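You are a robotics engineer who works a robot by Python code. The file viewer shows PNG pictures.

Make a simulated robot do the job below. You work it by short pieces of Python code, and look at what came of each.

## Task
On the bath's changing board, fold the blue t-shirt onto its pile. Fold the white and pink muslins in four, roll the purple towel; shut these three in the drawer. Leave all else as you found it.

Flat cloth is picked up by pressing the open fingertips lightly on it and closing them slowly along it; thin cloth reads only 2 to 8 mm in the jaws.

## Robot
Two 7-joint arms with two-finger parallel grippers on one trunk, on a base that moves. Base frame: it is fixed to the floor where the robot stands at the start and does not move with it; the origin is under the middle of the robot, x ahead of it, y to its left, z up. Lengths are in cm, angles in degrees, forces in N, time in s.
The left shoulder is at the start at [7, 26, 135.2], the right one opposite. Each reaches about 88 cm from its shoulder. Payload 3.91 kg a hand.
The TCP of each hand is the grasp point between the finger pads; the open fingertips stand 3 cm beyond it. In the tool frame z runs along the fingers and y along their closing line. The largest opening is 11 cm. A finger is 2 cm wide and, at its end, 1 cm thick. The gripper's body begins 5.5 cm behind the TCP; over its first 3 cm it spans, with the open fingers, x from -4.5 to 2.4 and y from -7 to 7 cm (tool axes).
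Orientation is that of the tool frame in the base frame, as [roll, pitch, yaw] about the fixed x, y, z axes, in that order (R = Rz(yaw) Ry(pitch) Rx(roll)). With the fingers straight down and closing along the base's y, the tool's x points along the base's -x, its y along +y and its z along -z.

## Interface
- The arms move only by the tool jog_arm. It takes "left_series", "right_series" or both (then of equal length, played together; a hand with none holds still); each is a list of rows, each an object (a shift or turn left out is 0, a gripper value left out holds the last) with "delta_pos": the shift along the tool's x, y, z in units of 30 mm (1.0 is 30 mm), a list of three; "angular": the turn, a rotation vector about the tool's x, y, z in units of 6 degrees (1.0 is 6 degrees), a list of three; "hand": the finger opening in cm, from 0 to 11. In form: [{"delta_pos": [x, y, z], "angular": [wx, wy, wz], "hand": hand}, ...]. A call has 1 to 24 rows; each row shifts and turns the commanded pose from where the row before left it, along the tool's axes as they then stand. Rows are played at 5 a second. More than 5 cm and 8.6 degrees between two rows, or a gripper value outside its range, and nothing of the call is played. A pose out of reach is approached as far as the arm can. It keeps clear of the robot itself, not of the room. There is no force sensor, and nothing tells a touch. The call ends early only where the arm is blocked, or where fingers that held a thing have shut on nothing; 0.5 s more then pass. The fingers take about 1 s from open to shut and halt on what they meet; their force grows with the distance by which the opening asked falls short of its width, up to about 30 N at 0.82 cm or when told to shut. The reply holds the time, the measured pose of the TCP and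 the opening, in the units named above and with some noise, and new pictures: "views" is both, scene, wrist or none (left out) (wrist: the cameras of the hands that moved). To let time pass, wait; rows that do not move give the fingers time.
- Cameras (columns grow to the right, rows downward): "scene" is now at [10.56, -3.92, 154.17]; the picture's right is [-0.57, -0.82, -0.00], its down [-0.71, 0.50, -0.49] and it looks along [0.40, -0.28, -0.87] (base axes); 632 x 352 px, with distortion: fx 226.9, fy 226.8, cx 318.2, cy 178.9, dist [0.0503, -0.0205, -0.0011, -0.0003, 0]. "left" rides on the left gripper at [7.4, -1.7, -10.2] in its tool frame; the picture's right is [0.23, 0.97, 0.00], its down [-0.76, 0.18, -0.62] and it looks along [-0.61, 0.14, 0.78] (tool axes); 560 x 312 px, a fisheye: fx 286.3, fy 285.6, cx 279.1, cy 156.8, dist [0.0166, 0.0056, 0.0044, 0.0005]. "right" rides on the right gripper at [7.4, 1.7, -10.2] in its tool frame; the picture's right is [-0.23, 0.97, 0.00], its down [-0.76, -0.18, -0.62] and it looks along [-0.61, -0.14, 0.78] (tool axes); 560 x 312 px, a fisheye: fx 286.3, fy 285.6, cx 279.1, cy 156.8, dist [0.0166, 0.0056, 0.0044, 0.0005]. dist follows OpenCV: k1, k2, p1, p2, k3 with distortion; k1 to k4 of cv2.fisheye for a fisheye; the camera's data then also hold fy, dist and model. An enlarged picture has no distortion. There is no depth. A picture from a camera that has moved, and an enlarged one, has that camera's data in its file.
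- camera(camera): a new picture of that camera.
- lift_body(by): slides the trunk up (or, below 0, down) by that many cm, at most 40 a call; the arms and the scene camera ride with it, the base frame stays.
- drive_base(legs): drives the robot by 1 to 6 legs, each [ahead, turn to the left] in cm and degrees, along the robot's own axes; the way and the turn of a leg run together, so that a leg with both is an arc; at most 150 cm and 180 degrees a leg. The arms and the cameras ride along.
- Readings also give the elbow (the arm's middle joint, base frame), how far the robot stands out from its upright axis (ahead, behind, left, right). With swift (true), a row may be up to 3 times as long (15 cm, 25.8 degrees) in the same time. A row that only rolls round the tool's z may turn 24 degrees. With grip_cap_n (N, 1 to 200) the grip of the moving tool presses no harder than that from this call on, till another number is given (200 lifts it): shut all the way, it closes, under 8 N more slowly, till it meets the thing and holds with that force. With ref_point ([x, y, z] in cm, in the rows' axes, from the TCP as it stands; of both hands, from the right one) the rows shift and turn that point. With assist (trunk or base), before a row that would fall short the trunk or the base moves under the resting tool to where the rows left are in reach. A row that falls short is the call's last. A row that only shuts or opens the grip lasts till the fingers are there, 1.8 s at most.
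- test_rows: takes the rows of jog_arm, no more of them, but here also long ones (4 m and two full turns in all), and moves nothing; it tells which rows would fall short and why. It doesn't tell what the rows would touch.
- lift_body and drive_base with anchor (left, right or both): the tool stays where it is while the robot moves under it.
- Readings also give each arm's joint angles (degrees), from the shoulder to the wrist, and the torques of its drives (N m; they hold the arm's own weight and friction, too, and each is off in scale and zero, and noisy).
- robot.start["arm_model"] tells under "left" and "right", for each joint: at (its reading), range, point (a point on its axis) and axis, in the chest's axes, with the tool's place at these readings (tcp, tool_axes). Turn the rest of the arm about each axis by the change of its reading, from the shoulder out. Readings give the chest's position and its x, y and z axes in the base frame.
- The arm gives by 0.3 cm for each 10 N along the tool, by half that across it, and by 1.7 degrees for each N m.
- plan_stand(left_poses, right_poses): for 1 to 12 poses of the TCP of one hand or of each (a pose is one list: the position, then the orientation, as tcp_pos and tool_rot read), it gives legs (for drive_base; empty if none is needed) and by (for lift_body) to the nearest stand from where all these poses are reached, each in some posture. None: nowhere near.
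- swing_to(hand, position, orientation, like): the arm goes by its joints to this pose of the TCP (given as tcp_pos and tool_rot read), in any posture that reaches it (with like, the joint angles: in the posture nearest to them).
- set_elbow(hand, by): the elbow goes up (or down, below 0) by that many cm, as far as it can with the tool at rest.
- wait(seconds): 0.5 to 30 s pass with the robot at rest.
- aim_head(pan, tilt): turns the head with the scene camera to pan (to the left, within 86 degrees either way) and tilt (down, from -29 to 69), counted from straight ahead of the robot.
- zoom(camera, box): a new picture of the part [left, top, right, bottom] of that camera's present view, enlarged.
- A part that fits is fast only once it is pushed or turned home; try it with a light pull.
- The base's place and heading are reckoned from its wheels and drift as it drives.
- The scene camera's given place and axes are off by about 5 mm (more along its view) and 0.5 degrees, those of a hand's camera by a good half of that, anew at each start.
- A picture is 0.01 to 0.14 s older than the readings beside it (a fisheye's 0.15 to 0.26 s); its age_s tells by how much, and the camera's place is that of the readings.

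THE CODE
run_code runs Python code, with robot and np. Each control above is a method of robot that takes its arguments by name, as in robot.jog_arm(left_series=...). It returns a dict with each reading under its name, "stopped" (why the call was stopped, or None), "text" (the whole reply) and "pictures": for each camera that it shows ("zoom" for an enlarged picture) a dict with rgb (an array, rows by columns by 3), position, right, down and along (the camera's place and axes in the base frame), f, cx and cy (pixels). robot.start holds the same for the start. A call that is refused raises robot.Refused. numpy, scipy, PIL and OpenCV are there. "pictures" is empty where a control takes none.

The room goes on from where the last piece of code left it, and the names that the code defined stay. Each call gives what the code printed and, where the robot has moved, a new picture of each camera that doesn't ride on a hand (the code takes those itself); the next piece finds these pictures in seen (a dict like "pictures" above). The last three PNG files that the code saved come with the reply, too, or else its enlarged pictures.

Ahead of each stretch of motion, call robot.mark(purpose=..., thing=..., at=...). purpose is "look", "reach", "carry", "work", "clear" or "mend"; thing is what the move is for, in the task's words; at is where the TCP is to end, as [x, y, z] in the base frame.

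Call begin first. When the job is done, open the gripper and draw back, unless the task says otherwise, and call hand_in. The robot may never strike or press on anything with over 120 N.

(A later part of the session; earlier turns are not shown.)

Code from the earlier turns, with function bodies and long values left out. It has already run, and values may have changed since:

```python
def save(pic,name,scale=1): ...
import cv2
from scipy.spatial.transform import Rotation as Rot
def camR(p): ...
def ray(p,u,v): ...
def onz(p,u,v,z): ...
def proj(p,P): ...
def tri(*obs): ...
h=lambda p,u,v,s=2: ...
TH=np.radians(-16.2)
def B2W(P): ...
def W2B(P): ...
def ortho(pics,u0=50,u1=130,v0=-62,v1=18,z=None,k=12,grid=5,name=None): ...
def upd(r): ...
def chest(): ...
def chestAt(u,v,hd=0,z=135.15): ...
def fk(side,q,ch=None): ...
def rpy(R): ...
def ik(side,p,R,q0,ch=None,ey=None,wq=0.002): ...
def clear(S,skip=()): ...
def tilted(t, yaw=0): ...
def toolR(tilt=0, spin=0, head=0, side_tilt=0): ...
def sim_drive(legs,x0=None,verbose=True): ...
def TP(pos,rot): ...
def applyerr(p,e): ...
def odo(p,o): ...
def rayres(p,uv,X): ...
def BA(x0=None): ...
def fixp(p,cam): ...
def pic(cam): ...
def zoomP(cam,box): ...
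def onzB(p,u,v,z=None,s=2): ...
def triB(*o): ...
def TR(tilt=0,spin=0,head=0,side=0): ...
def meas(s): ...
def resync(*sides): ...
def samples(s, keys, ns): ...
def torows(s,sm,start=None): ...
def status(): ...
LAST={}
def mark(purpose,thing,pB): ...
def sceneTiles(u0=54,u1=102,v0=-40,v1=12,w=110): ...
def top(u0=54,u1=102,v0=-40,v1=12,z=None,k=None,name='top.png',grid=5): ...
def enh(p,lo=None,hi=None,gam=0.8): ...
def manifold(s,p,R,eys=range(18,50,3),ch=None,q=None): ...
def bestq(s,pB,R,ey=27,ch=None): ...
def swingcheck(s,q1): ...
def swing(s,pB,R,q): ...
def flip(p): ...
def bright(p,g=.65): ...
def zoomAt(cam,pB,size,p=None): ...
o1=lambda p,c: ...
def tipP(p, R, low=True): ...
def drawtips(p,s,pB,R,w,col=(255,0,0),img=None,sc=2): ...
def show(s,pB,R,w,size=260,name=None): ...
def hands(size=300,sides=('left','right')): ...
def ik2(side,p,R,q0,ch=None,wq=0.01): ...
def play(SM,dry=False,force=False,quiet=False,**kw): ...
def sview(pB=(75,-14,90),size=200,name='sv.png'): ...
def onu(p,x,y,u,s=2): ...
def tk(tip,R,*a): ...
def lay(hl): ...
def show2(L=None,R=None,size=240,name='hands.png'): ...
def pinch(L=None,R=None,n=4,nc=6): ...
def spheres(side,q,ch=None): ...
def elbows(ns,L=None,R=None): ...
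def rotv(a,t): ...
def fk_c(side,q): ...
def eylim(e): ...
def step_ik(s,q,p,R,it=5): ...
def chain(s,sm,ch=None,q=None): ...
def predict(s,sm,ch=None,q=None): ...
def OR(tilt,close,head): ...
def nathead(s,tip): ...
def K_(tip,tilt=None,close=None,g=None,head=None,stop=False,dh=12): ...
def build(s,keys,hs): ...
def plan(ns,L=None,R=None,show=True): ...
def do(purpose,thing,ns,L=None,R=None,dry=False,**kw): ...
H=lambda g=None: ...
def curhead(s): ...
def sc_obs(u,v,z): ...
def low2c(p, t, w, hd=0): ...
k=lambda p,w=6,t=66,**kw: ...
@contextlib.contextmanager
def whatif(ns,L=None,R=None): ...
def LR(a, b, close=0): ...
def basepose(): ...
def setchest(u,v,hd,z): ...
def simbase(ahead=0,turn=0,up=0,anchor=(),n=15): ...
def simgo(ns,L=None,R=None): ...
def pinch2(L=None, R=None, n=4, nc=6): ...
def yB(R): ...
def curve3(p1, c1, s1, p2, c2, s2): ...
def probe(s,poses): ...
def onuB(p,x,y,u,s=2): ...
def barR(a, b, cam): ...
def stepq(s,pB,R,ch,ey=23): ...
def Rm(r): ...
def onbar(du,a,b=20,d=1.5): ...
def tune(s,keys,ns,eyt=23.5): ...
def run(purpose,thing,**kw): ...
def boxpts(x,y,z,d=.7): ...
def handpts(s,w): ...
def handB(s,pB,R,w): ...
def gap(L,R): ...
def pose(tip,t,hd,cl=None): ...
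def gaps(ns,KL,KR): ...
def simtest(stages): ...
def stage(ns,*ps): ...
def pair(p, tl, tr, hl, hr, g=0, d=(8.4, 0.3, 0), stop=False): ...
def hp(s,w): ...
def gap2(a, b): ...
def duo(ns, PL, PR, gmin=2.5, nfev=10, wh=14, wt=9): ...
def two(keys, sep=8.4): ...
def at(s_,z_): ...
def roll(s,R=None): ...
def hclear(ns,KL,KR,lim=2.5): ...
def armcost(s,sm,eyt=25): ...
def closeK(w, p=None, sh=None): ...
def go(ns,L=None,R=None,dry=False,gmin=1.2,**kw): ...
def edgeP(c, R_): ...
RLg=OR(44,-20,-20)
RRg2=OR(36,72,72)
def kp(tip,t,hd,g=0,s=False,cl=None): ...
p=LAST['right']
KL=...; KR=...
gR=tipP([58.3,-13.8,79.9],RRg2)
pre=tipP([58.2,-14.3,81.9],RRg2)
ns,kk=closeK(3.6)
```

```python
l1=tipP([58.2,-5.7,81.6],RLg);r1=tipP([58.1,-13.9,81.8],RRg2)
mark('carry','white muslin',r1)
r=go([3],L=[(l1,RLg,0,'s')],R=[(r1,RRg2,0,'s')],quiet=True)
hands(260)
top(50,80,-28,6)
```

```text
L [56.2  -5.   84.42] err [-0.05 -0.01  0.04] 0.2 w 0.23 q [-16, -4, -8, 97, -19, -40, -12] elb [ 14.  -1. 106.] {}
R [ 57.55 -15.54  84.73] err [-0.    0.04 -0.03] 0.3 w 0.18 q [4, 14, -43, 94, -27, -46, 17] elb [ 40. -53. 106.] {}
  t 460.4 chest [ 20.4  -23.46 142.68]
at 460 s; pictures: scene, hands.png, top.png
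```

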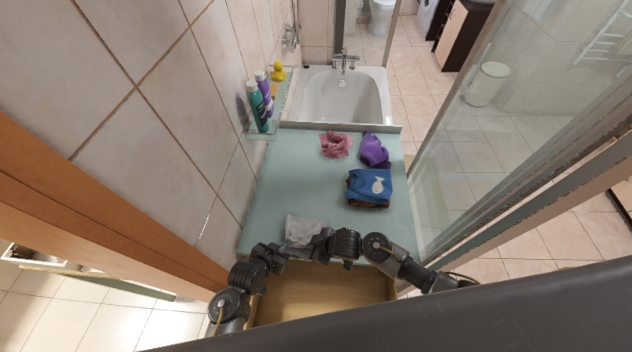

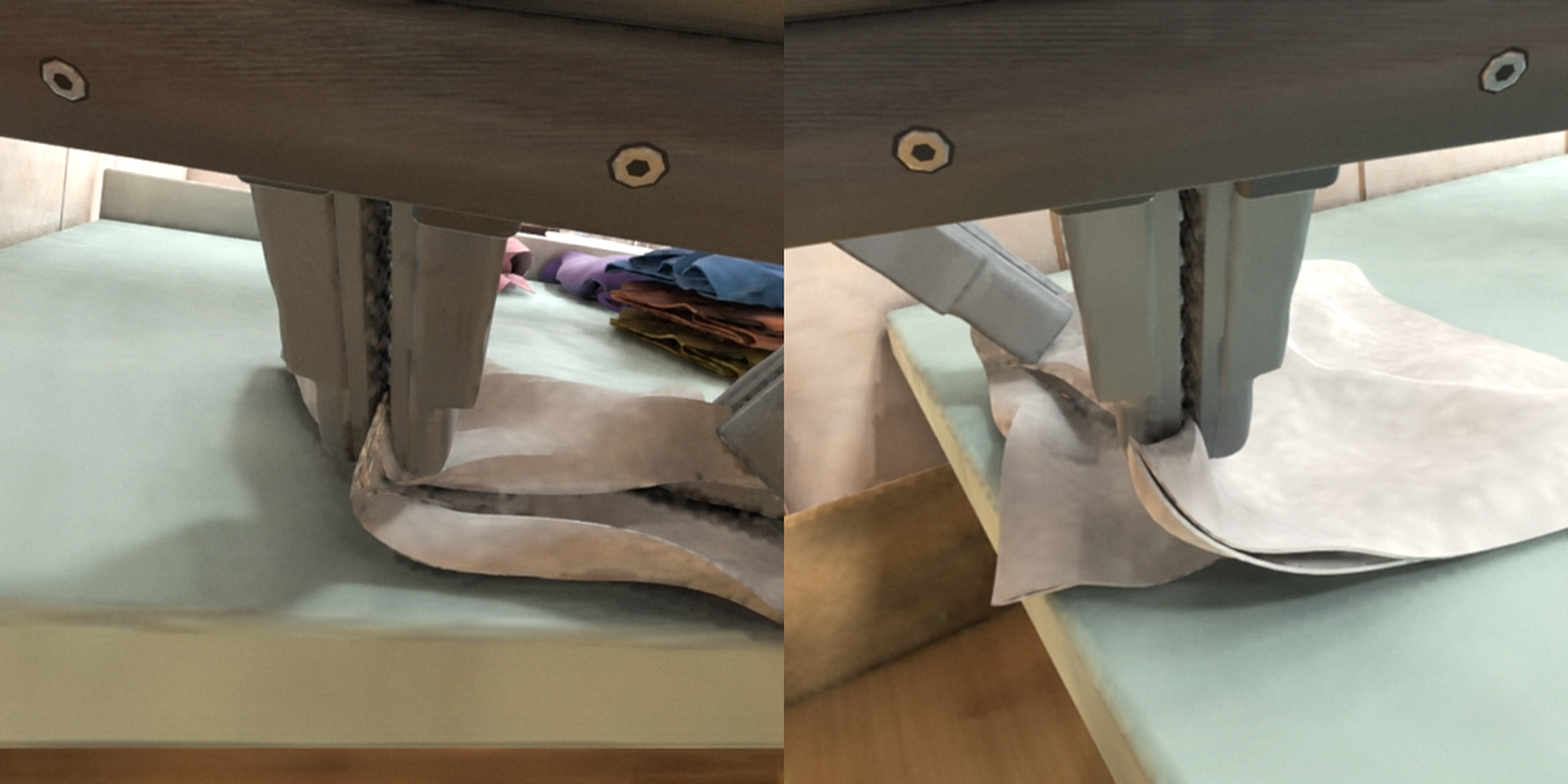

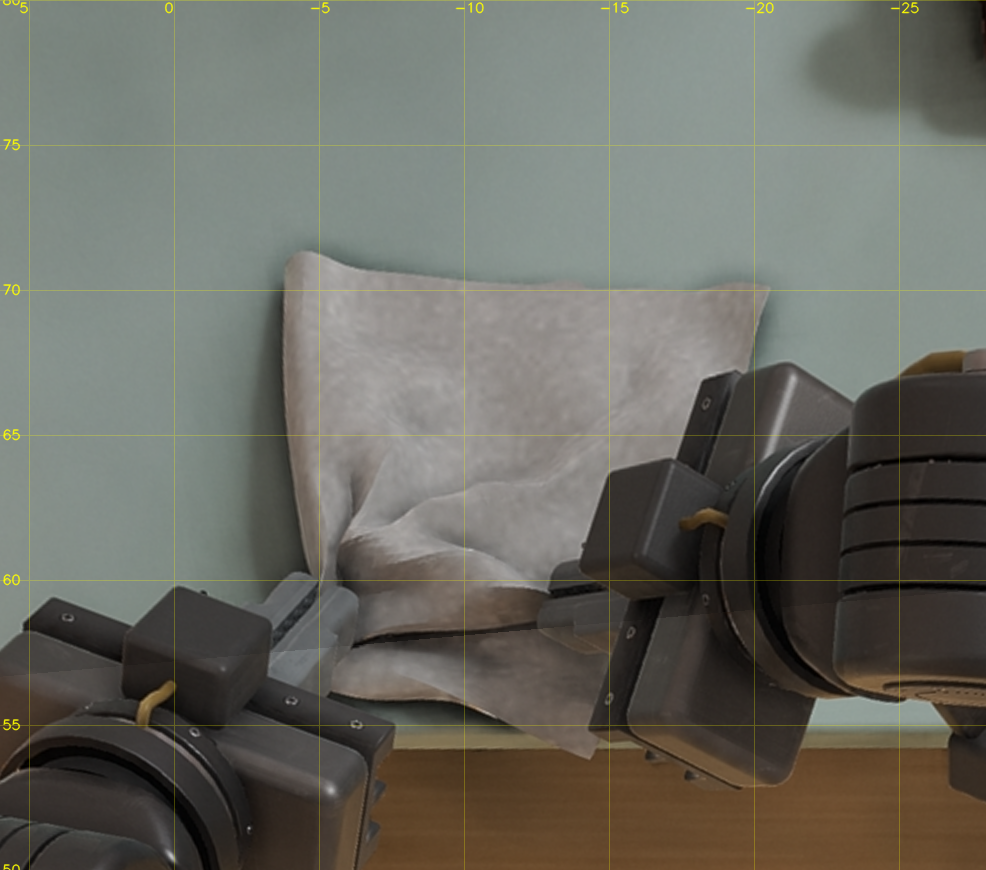

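```python
z2=zoomAt('right',[61,-16,80.3],200);LAST['right']=z2
im=cv2.resize(bright(z2['rgb']),None,fx=2,fy=2,interpolation=cv2.INTER_CUBIC)
def projB(p,pB):
    d=B2W(pB)-np.array(p['position']);z=d@np.array(p['along'])
    return np.array([p['cx']+p['f']*(d@np.array(p['right']))/z,p['cy']+p['f']*(d@np.array(p['down']))/z])
im=np.ascontiguousarray(im)
for u in range(54,72,2):
    for v in(-14,-16,-18,-20):
        q=projB(z2,[u,v,80.1])*2;cv2.circle(im,tuple(q.astype(int).tolist()),2,(255,0,0),-1);cv2.putText(im,f'{u},{v}',tuple((q+3).astype(int).tolist()),0,.33,(200,0,0),1)
save(im,'b.png')
```

```text
at 460 s; pictures: b.png
```

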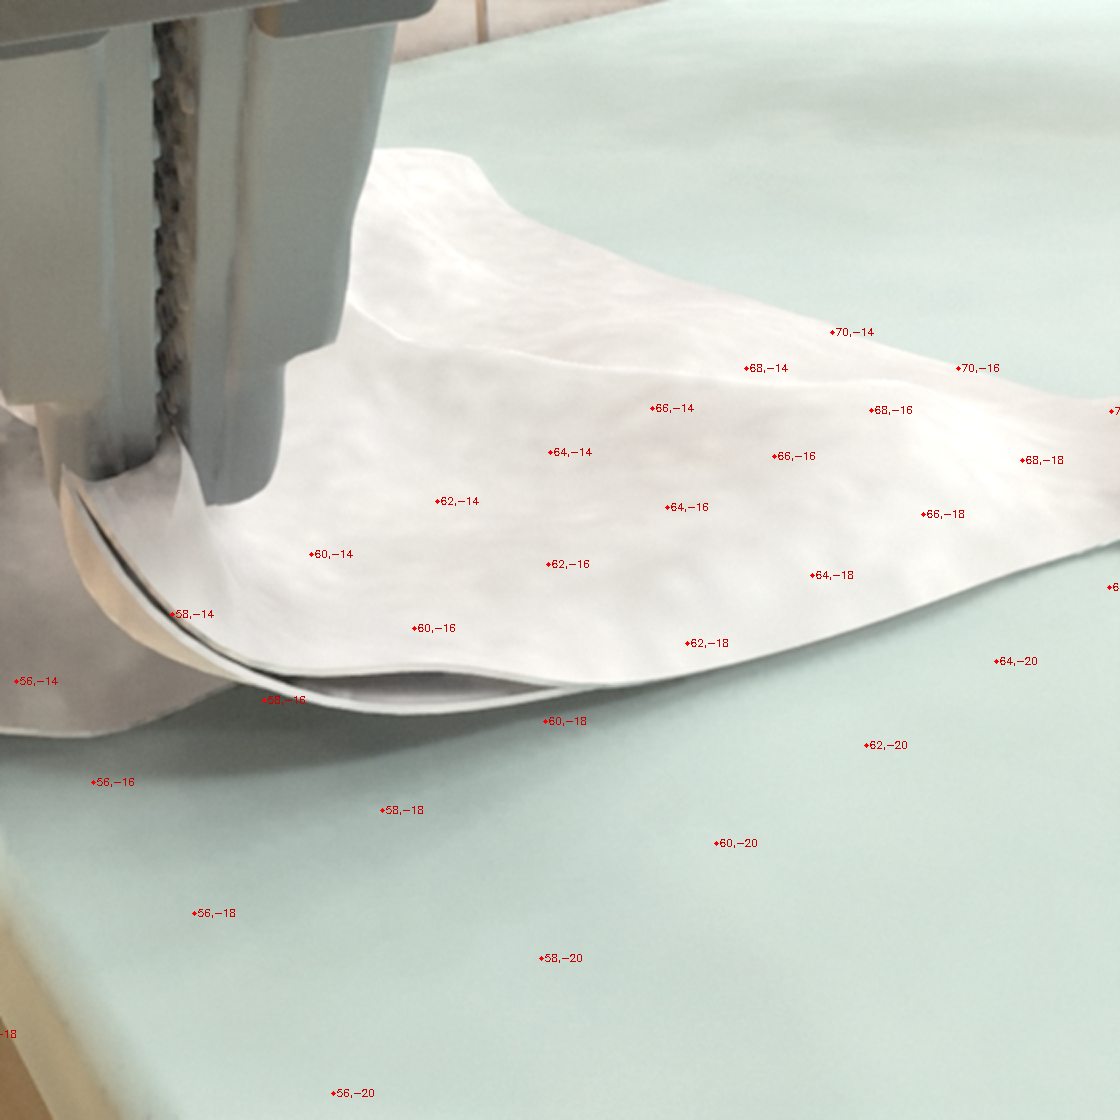

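```python
def fingers(pB,R_,w):
    Rb=Rot.from_euler('z',-TH).as_matrix()@R_;o=[]
    for sg in(1,-1):
        c=np.array(pB)+3*Rb[:,2]+sg*(w/2)*Rb[:,1]
        e=[c+a*.9*Rb[:,0] for a in(1,-1)];e.sort(key=lambda p:p[2]);o.append(np.round(e[0],2).tolist())
    return o
for cl in(64,80):
    R_=OR(36,cl,72);print(cl,fingers(tipP([56.5,-13,80],R_),R_,5))
```

```text
64 [[53.89, -12.61, 80.2], [58.43, -14.68, 79.8]]
80 [[53.95, -13.23, 79.8], [58.84, -14.22, 80.2]]
at 460 s; pictures: none, as the robot has not moved
```

```python
RRg3=OR(36,80,72)
l1=tipP([58.0,-5.7,80.9],RLg)
KL=[(l1,RLg,0,'s'),(None,None,0)]
KR=[(tipP([57.9,-13.9,81.4],RRg2),RRg2,2.0),(tipP([56.3,-13.7,82.6],RRg3),RRg3,5.2,'s')]
mark('mend','white muslin',KR[-1][0])
r=go([2,3],L=KL,R=KR,quiet=True)
gR=tipP([56.4,-13.0,80.1],RRg3)
show2((l1,RLg,0),(gR,RRg3,5.2),280)
top(50,80,-28,6)
```

```text
L [56.06 -4.93 83.68] err [ 0.02  0.06 -0.  ] 0.2 w 0.23 q [-16, -4, -8, 95, -19, -39, -13] elb [ 14.  -1. 106.] {}
R [ 55.74 -15.37  85.56] err [-0.01  0.01  0.01] 0.3 w 5.2 q [4, 16, -47, 97, -26, -48, 12] elb [ 40. -54. 106.] {}
  t 461.8 chest [ 20.4  -23.45 142.68]
at 462 s; pictures: scene, hands.png, top.png
```

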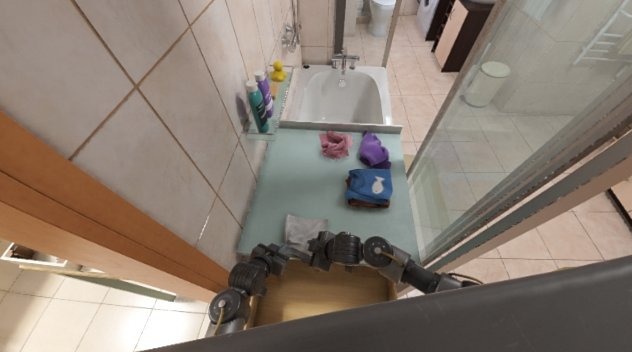

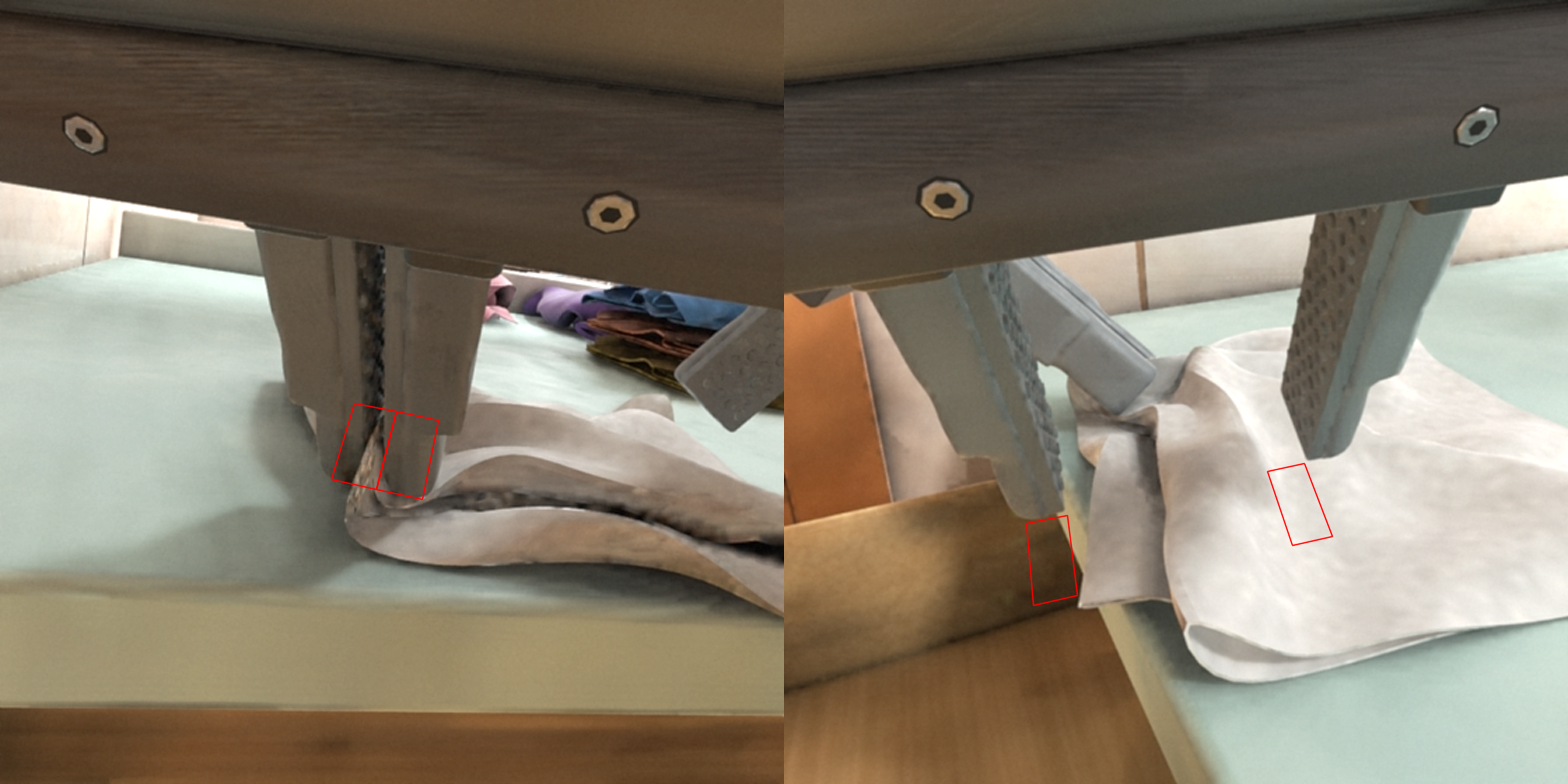

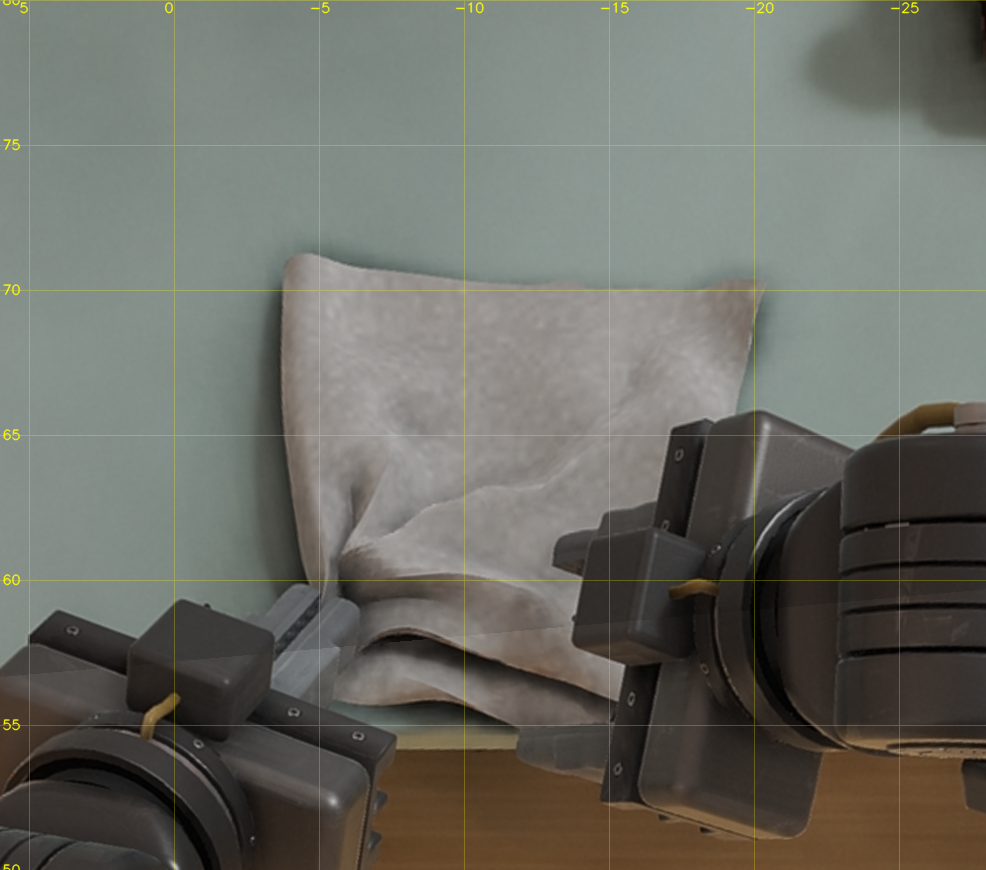

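```python
gR=tipP([56.35,-12.8,80.1],RRg3)
l2=tipP([56.2,-5.6,80.9],RLg)
nc,kk=closeK(5.2)
ns=[3]+nc
KR=[(gR,RRg3,5.2,'s')]+kk
KL=[(None,None,0,'s'),(l2,RLg,0,'s'),(None,None,0),(None,None,0)]
print(ns,gaps(ns,KL,KR))
mark('reach','white muslin',gR)
r=go(ns,L=KL,R=KR,quiet=True)
hands(260)
top(50,80,-28,6)
```

```text
[3, 5, 1, 2] [3.3, 3.1, 3.7, 3.9, 3.9]
L [54.24 -4.88 83.68] err [-0.01  0.   -0.  ] 0.2 w 0.23 q [-18, -3, -8, 97, -19, -38, -12] elb [ 12.  -1. 106.] {}
R [ 55.83 -14.39  83.25] err [0.03 0.09 0.2 ] 0.6 w 0.67 q [4, 14, -49, 91, -21, -44, 8] elb [ 40. -52. 106.] {}
  t 469.2 chest [ 20.38 -23.45 142.68]
at 469 s; pictures: scene, hands.png, top.png
```

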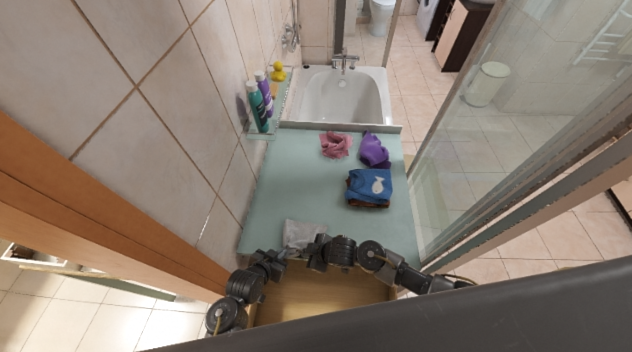

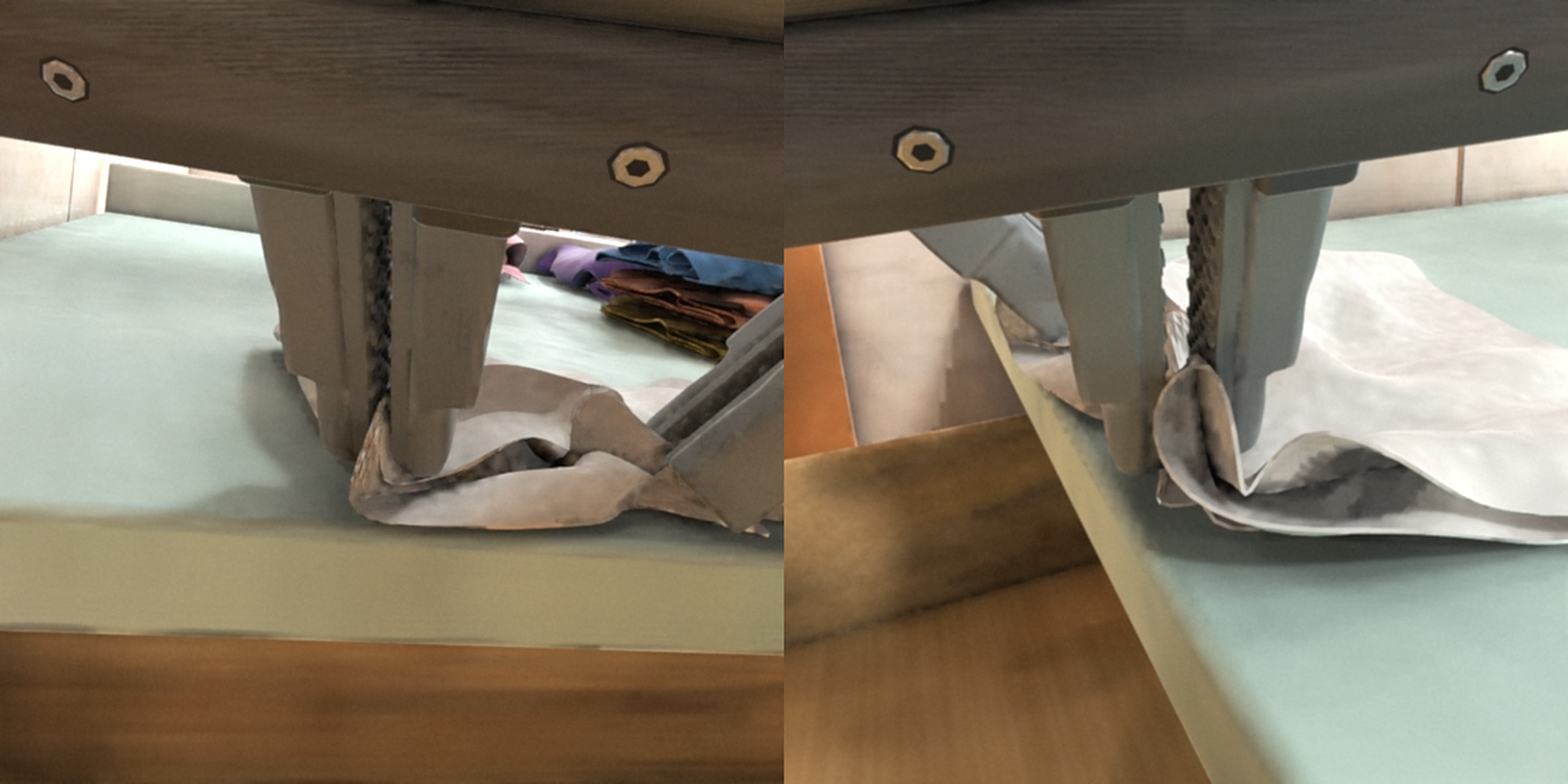

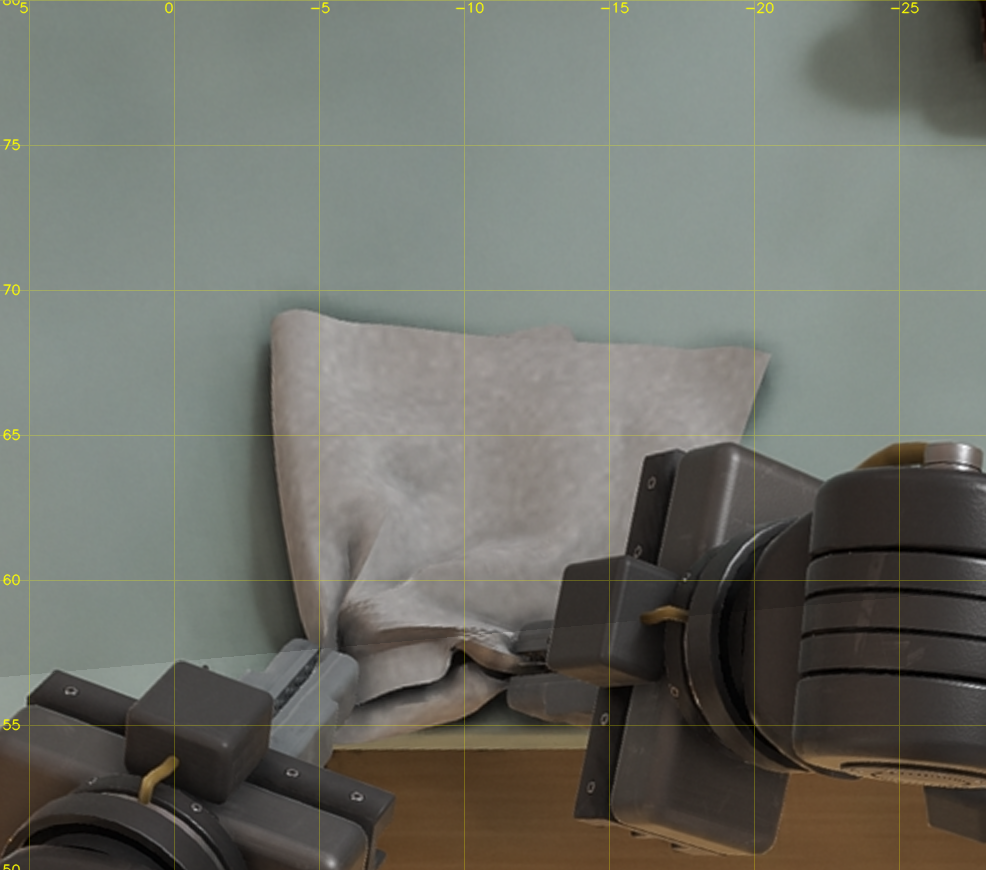

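```python
KL=[kp([54.3,-5.5,84.5],44,-24,s=True)]
KR=[kp([54.3,-13.1,84.2],36,72,s=True,cl=78)]
mark('carry','white muslin',KR[-1][0])
r=go([4],L=KL,R=KR,quiet=True)
hands(300)
sview((60,-12,80),120)
```

```text
L [52.36 -4.76 87.31] err [-0.04 -0.11  0.03] 0.5 w 0.23 q [-21, -1, -6, 106, -28, -43, -7] elb [ 10.  -0. 106.] {}
R [ 53.73 -14.71  87.19] err [-0.03  0.06  0.04] 0.2 w 0.32 q [2, 15, -47, 101, -24, -52, 12] elb [ 39. -54. 106.] {}
  t 470.4 chest [ 20.4  -23.48 142.72]
at 470 s; pictures: scene, hands.png, sv.png
```

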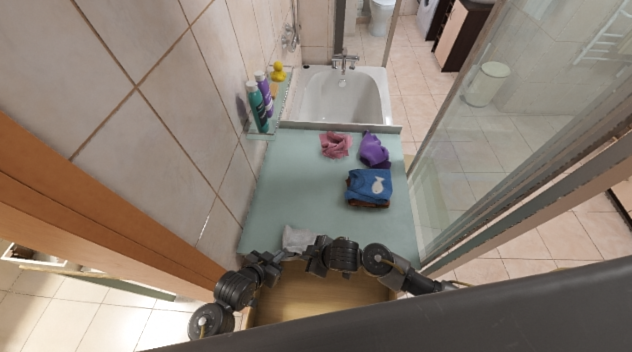

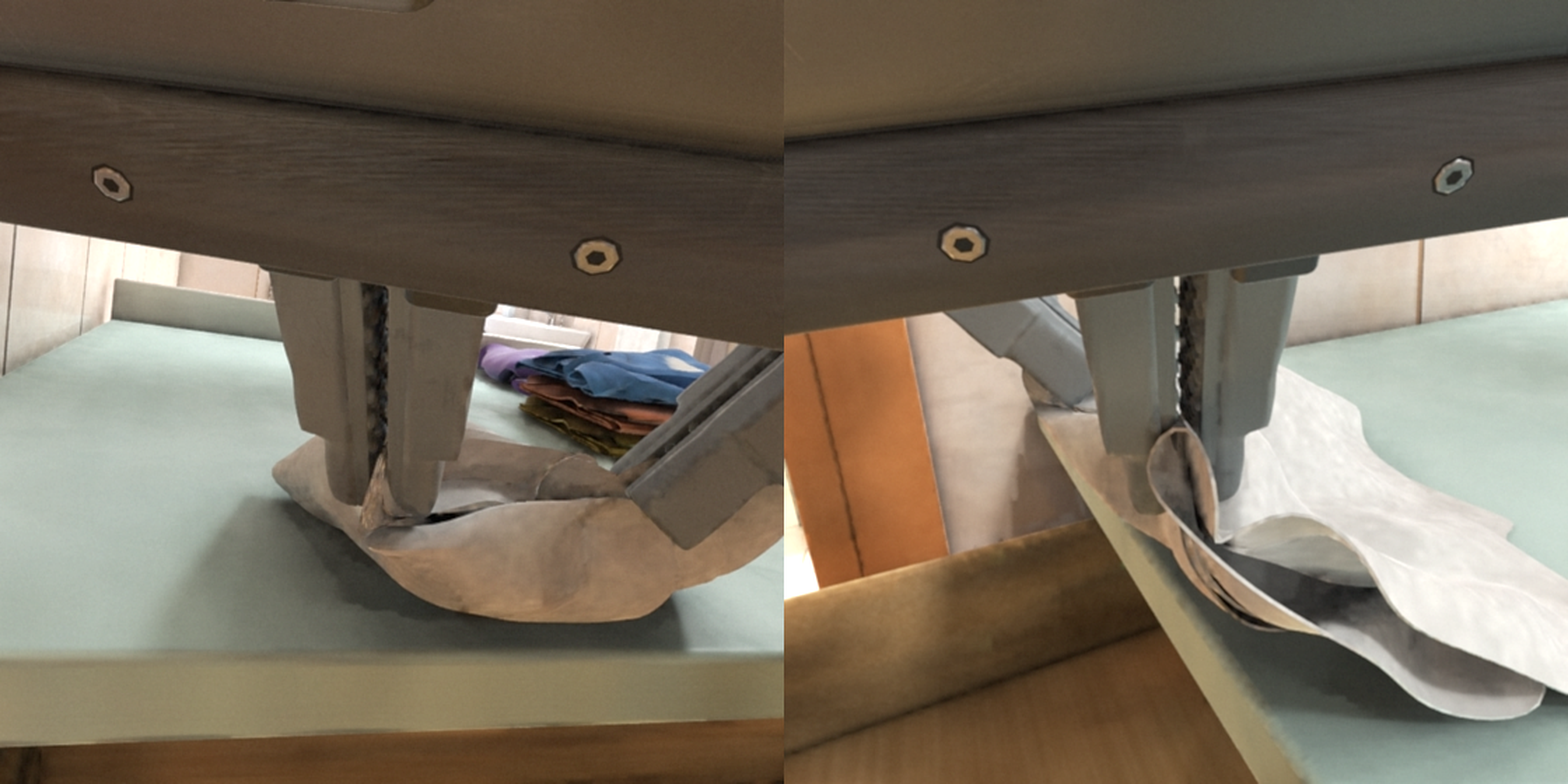

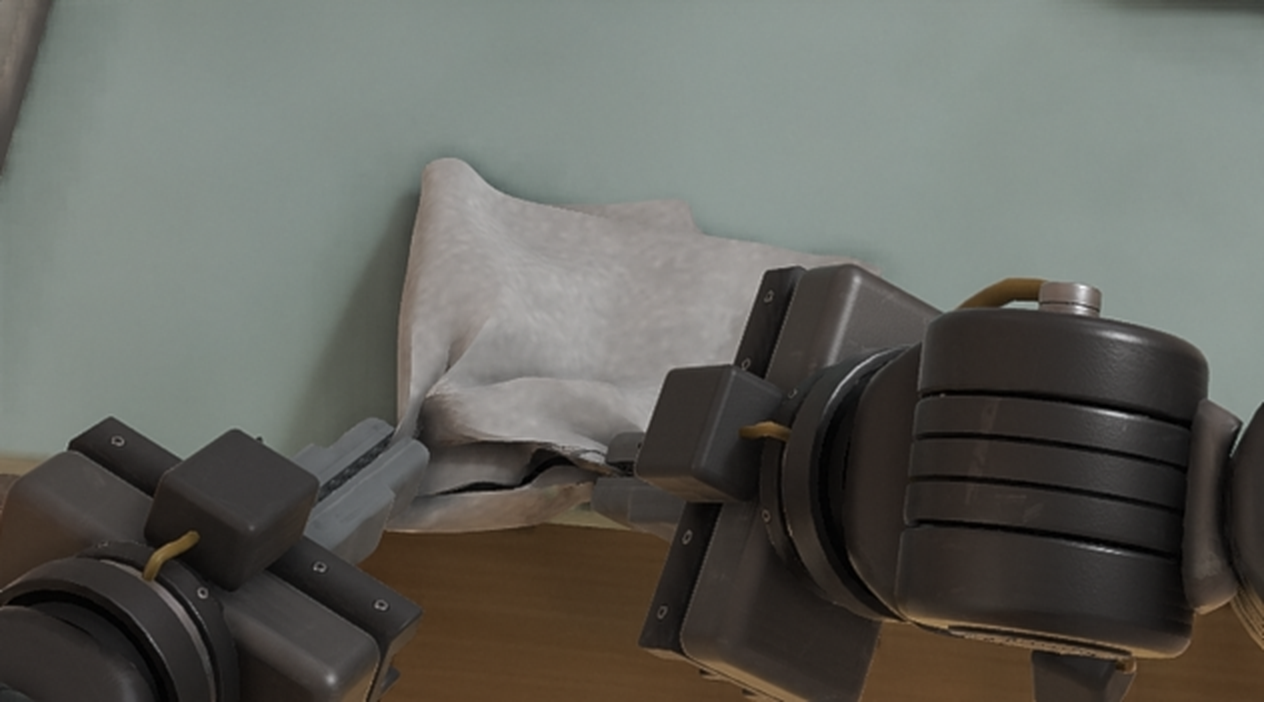

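```python
path=[(51.2,83.4),(47.7,80.5),(45.0,76.7),(42.7,72.7),(41.3,70.3)]
tl=[41,35,29,24,22];hl=[-25,-28,-31,-34,-35];tr=[36,35,33,31,30];hr=[72,73,74,75,75]
KL=[kp([u,-5.6,z+.2],a,b) for (u,z),a,b in zip(path,tl,hl)]
KR=[kp([u,-13.0,z-.1],a,b,cl=b+4) for (u,z),a,b in zip(path,tr,hr)]
ns=[1]*5
print([round(gap2(x,y),1) for x,y in zip(samples('left',KL,ns),samples('right',KR,ns))]);hclear(ns,KL,KR,3)
go(ns,L=KL,R=KR,dry=True)
```

```text
[np.float64(4.2), np.float64(4.3), np.float64(4.0), np.float64(3.4), np.float64(3.1)]
 hand clear {('left', 'dfront'): (2.3, 4), ('left', 'dleft'): (2.5, 4), ('right', 'dfront'): (2.5, 4)}
rows 5 max step 4.6 cm 6.7 deg
  left q [-24, 3, -14, 89, -14, -46, -24] ikerr 0.00 dq 7 maxJ5 28 elb [  8.   1. 107.] {'dfront': (1.9, 15)}
  right q [-6, 8, -62, 76, 2, -36, -4] ikerr 0.01 dq 9 maxJ5 16 elb [ 32. -50. 105.] {}
  test: every row is in reach
at 470 s; pictures: scene
```

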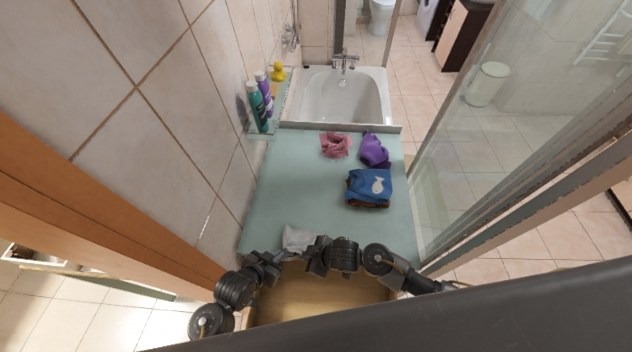

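```python
mark('carry','white muslin',KR[-1][0])
r=go(ns,L=KL,R=KR,quiet=True)
hands(420)
sview((47,-12,69),140)
```

```text
L [40.25 -5.06 73.57] err [-0.13 -0.11 -0.05] 0.4 w 0.23 q [-24, 4, -15, 89, -14, -45, -23] elb [  8.   2. 107.] {'dfront': (1.8, 15)}
R [ 40.84 -14.25  73.33] err [-0.07  0.2   0.08] 0.6 w 0.32 q [-6, 8, -61, 76, 2, -36, -4] elb [ 32. -50. 105.] {}
  t 471.9 chest [ 20.41 -23.44 142.73]
Traceback (most recent call last):
  File "code220", line 4, in <module>
    hands(420)
    ~~~~~^^^^^
  File "code27", line 8, in hands
    p,R=meas(s);z=zoomAt(s,W2B(p+3*R[:,2]),size);LAST[s]=z;ims.append(bright(z,.9))
                  ~~~~~~^^^^^^^^^^^^^^^^^^^^^^^^
  File "code23", line 9, in zoomAt
    z=zoomP(cam,[x0,y0,x0+w,y0+hh]);return z if cam=='scene' else flip(z)
  File "code17", line 7, in zoomP
    def zoomP(cam,box): return fixp(robot.zoom(camera=cam,box=[int(round(b)) for b in box])['pictures']['zoom'],cam)
                                    ~~~~~~~~~~^^^^^^^^^^^^^^^^^^^^^^^^^^^^^^^^^^^^^^^^^^^^^
Refused: -108 is not a number from 0 to 312
at 472 s; pictures: scene
```

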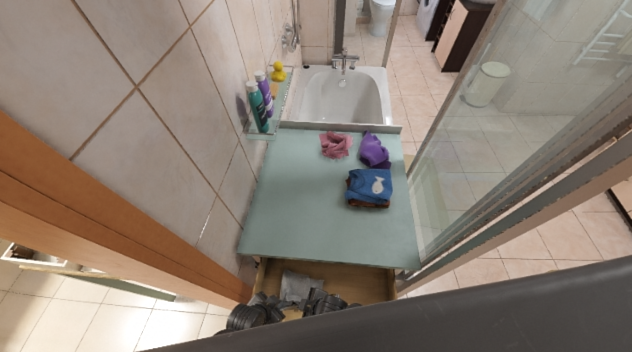

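```python
hands(310)
sview((47,-12,69),110)
top(34,62,-28,4,z=68.6)
```

```text
at 472 s; pictures: hands.png, sv.png, top.png
```

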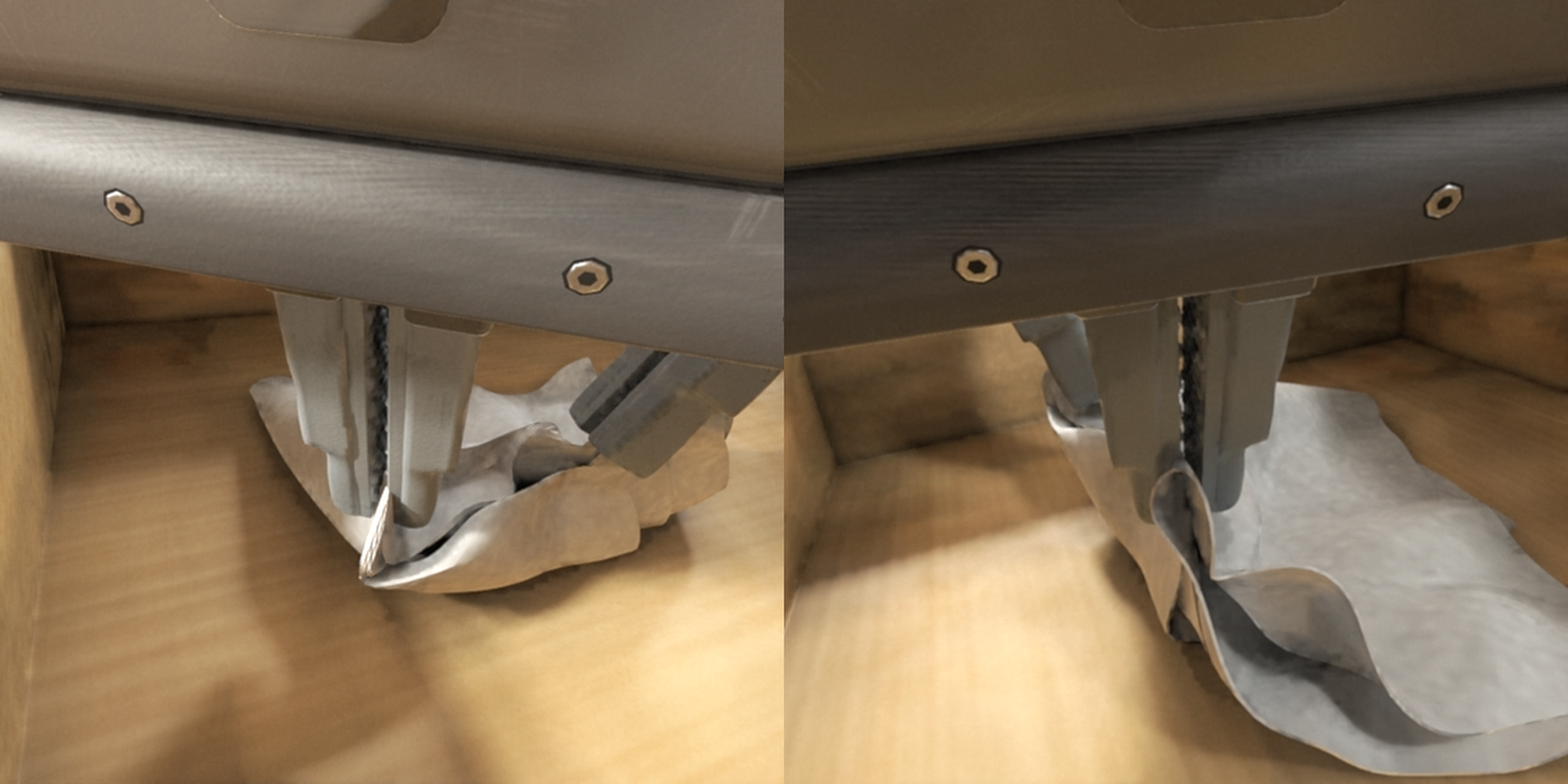

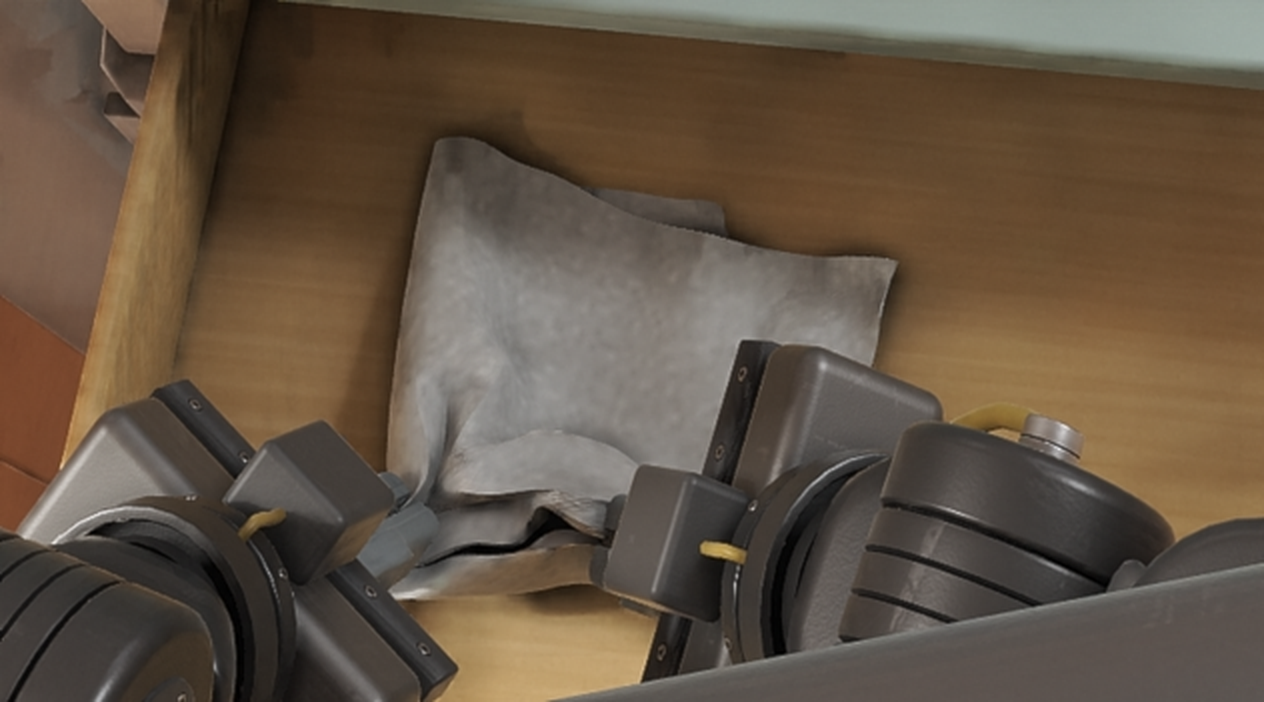

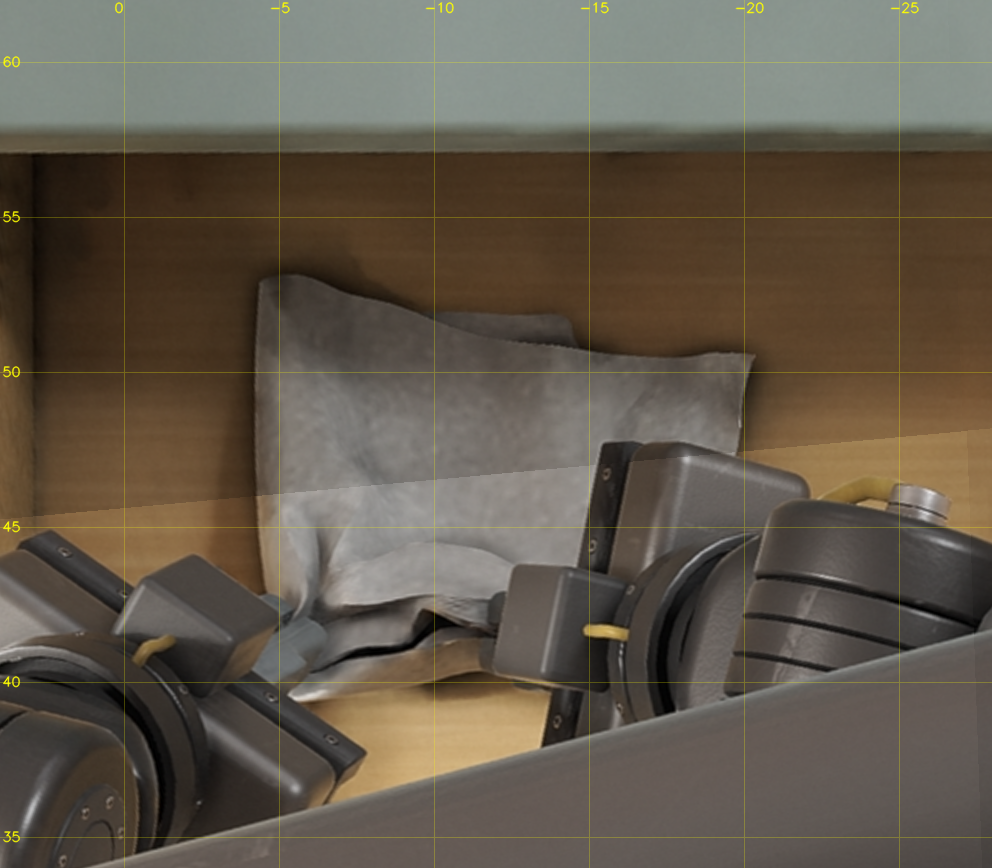

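```python
KL=[kp([41.2,-5.8,70.1],22,-35,0),kp([41.5,-5.2,70.1],22,-35,2.0,s=True),kp([41.0,-4.4,75],24,-32,2.4),kp([42,-3.5,86],36,-22,2.5,s=True)]
KR=[kp([41.0,-12.9,69.8],30,75,0,cl=79),kp([40.3,-12.8,69.8],30,75,2.2,s=True,cl=79),kp([40.5,-14.5,75],30,70,2.5),kp([46,-25,87],36,45,2.5,s=True)]
ns=[1,2,2,5]
print(gaps(ns,KL,KR));hclear(ns,KL,KR,3)
mark('clear','white muslin',KR[-1][0])
r=go(ns,L=KL,R=KR,quiet=True)
top(34,62,-28,4,z=68.6)
sview((47,-12,69),110)
```

```text
[2.4, 3.3, 6.4, 10.7, 13.6]
 hand clear {('left', 'dfront'): (1.9, 2), ('left', 'dleft'): (2.1, 0), ('right', 'dfront'): (1.5, 2)}
L [40.34 -2.8  89.01] err [-0.02  0.04  0.05] 0.4 w 2.53 q [-37, 5, -6, 121, -27, -49, -4] elb [  0.   1. 111.] {}
R [ 44.8  -26.21  89.98] err [0.05 0.04 0.02] 0.3 w 2.32 q [-23, 22, -57, 121, 38, -50, -11] elb [ 25. -61. 109.] {}
  t 474.3 chest [ 20.41 -23.44 142.75]
at 474 s; pictures: scene, top.png, sv.png
```

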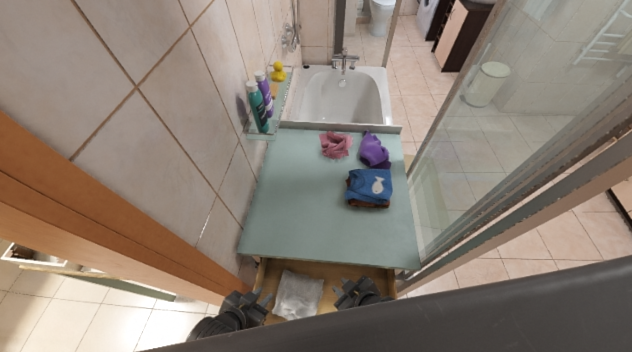

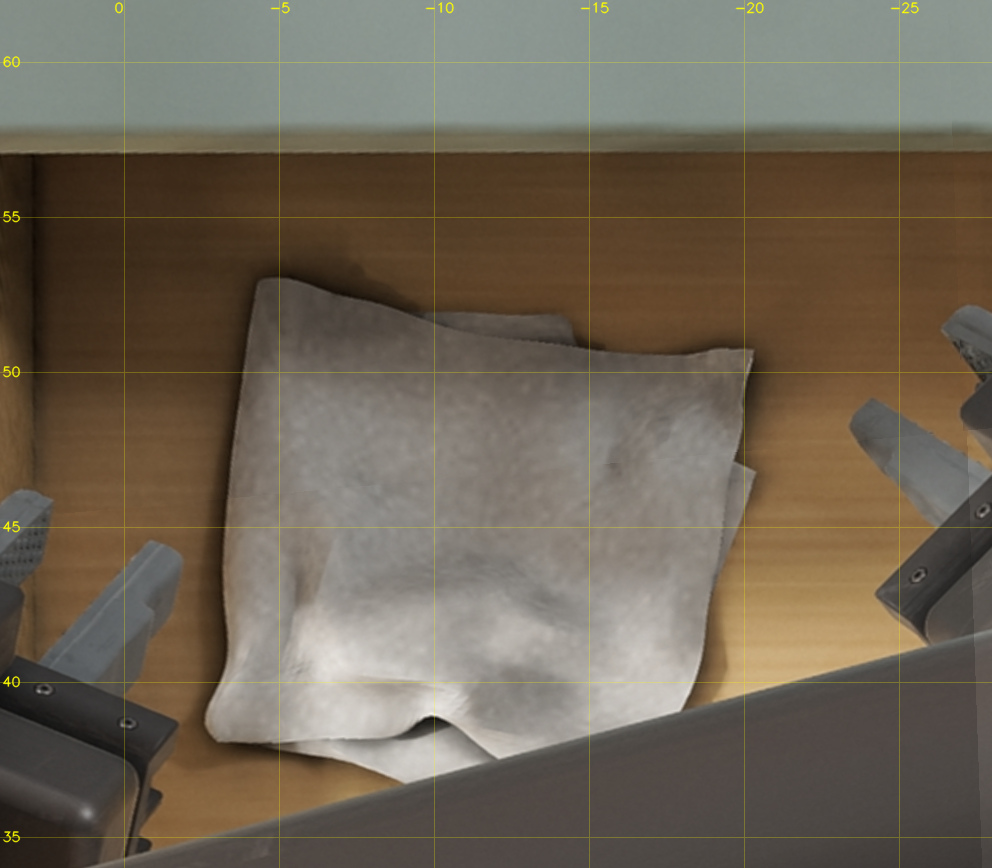

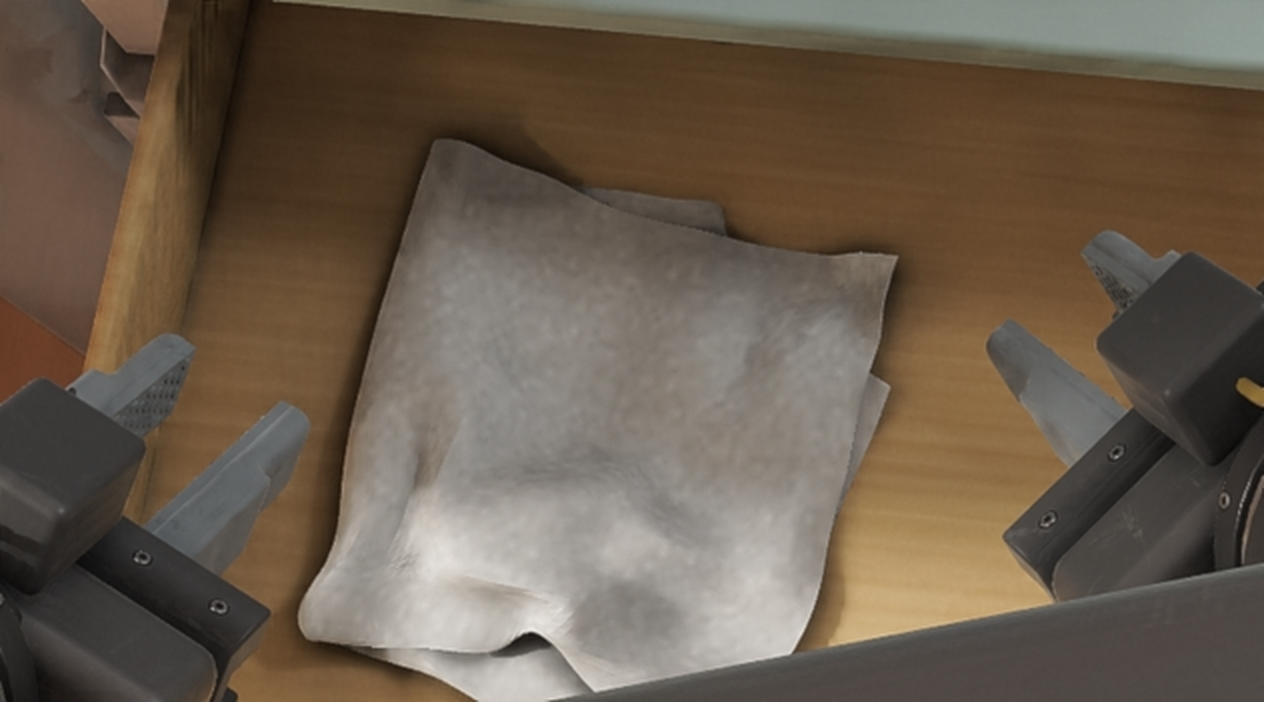

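```python
a=zoomAt('left',[43,-11,68.5],200);b=zoomAt('right',[43,-12,68.5],200)
save(np.hstack([bright(a['rgb']),bright(b['rgb'])]),'a.png')
sview((108,-28,82),90)
top(92,122,-52,-8,z=81)
```

```text
at 474 s; pictures: a.png, sv.png, top.png
```

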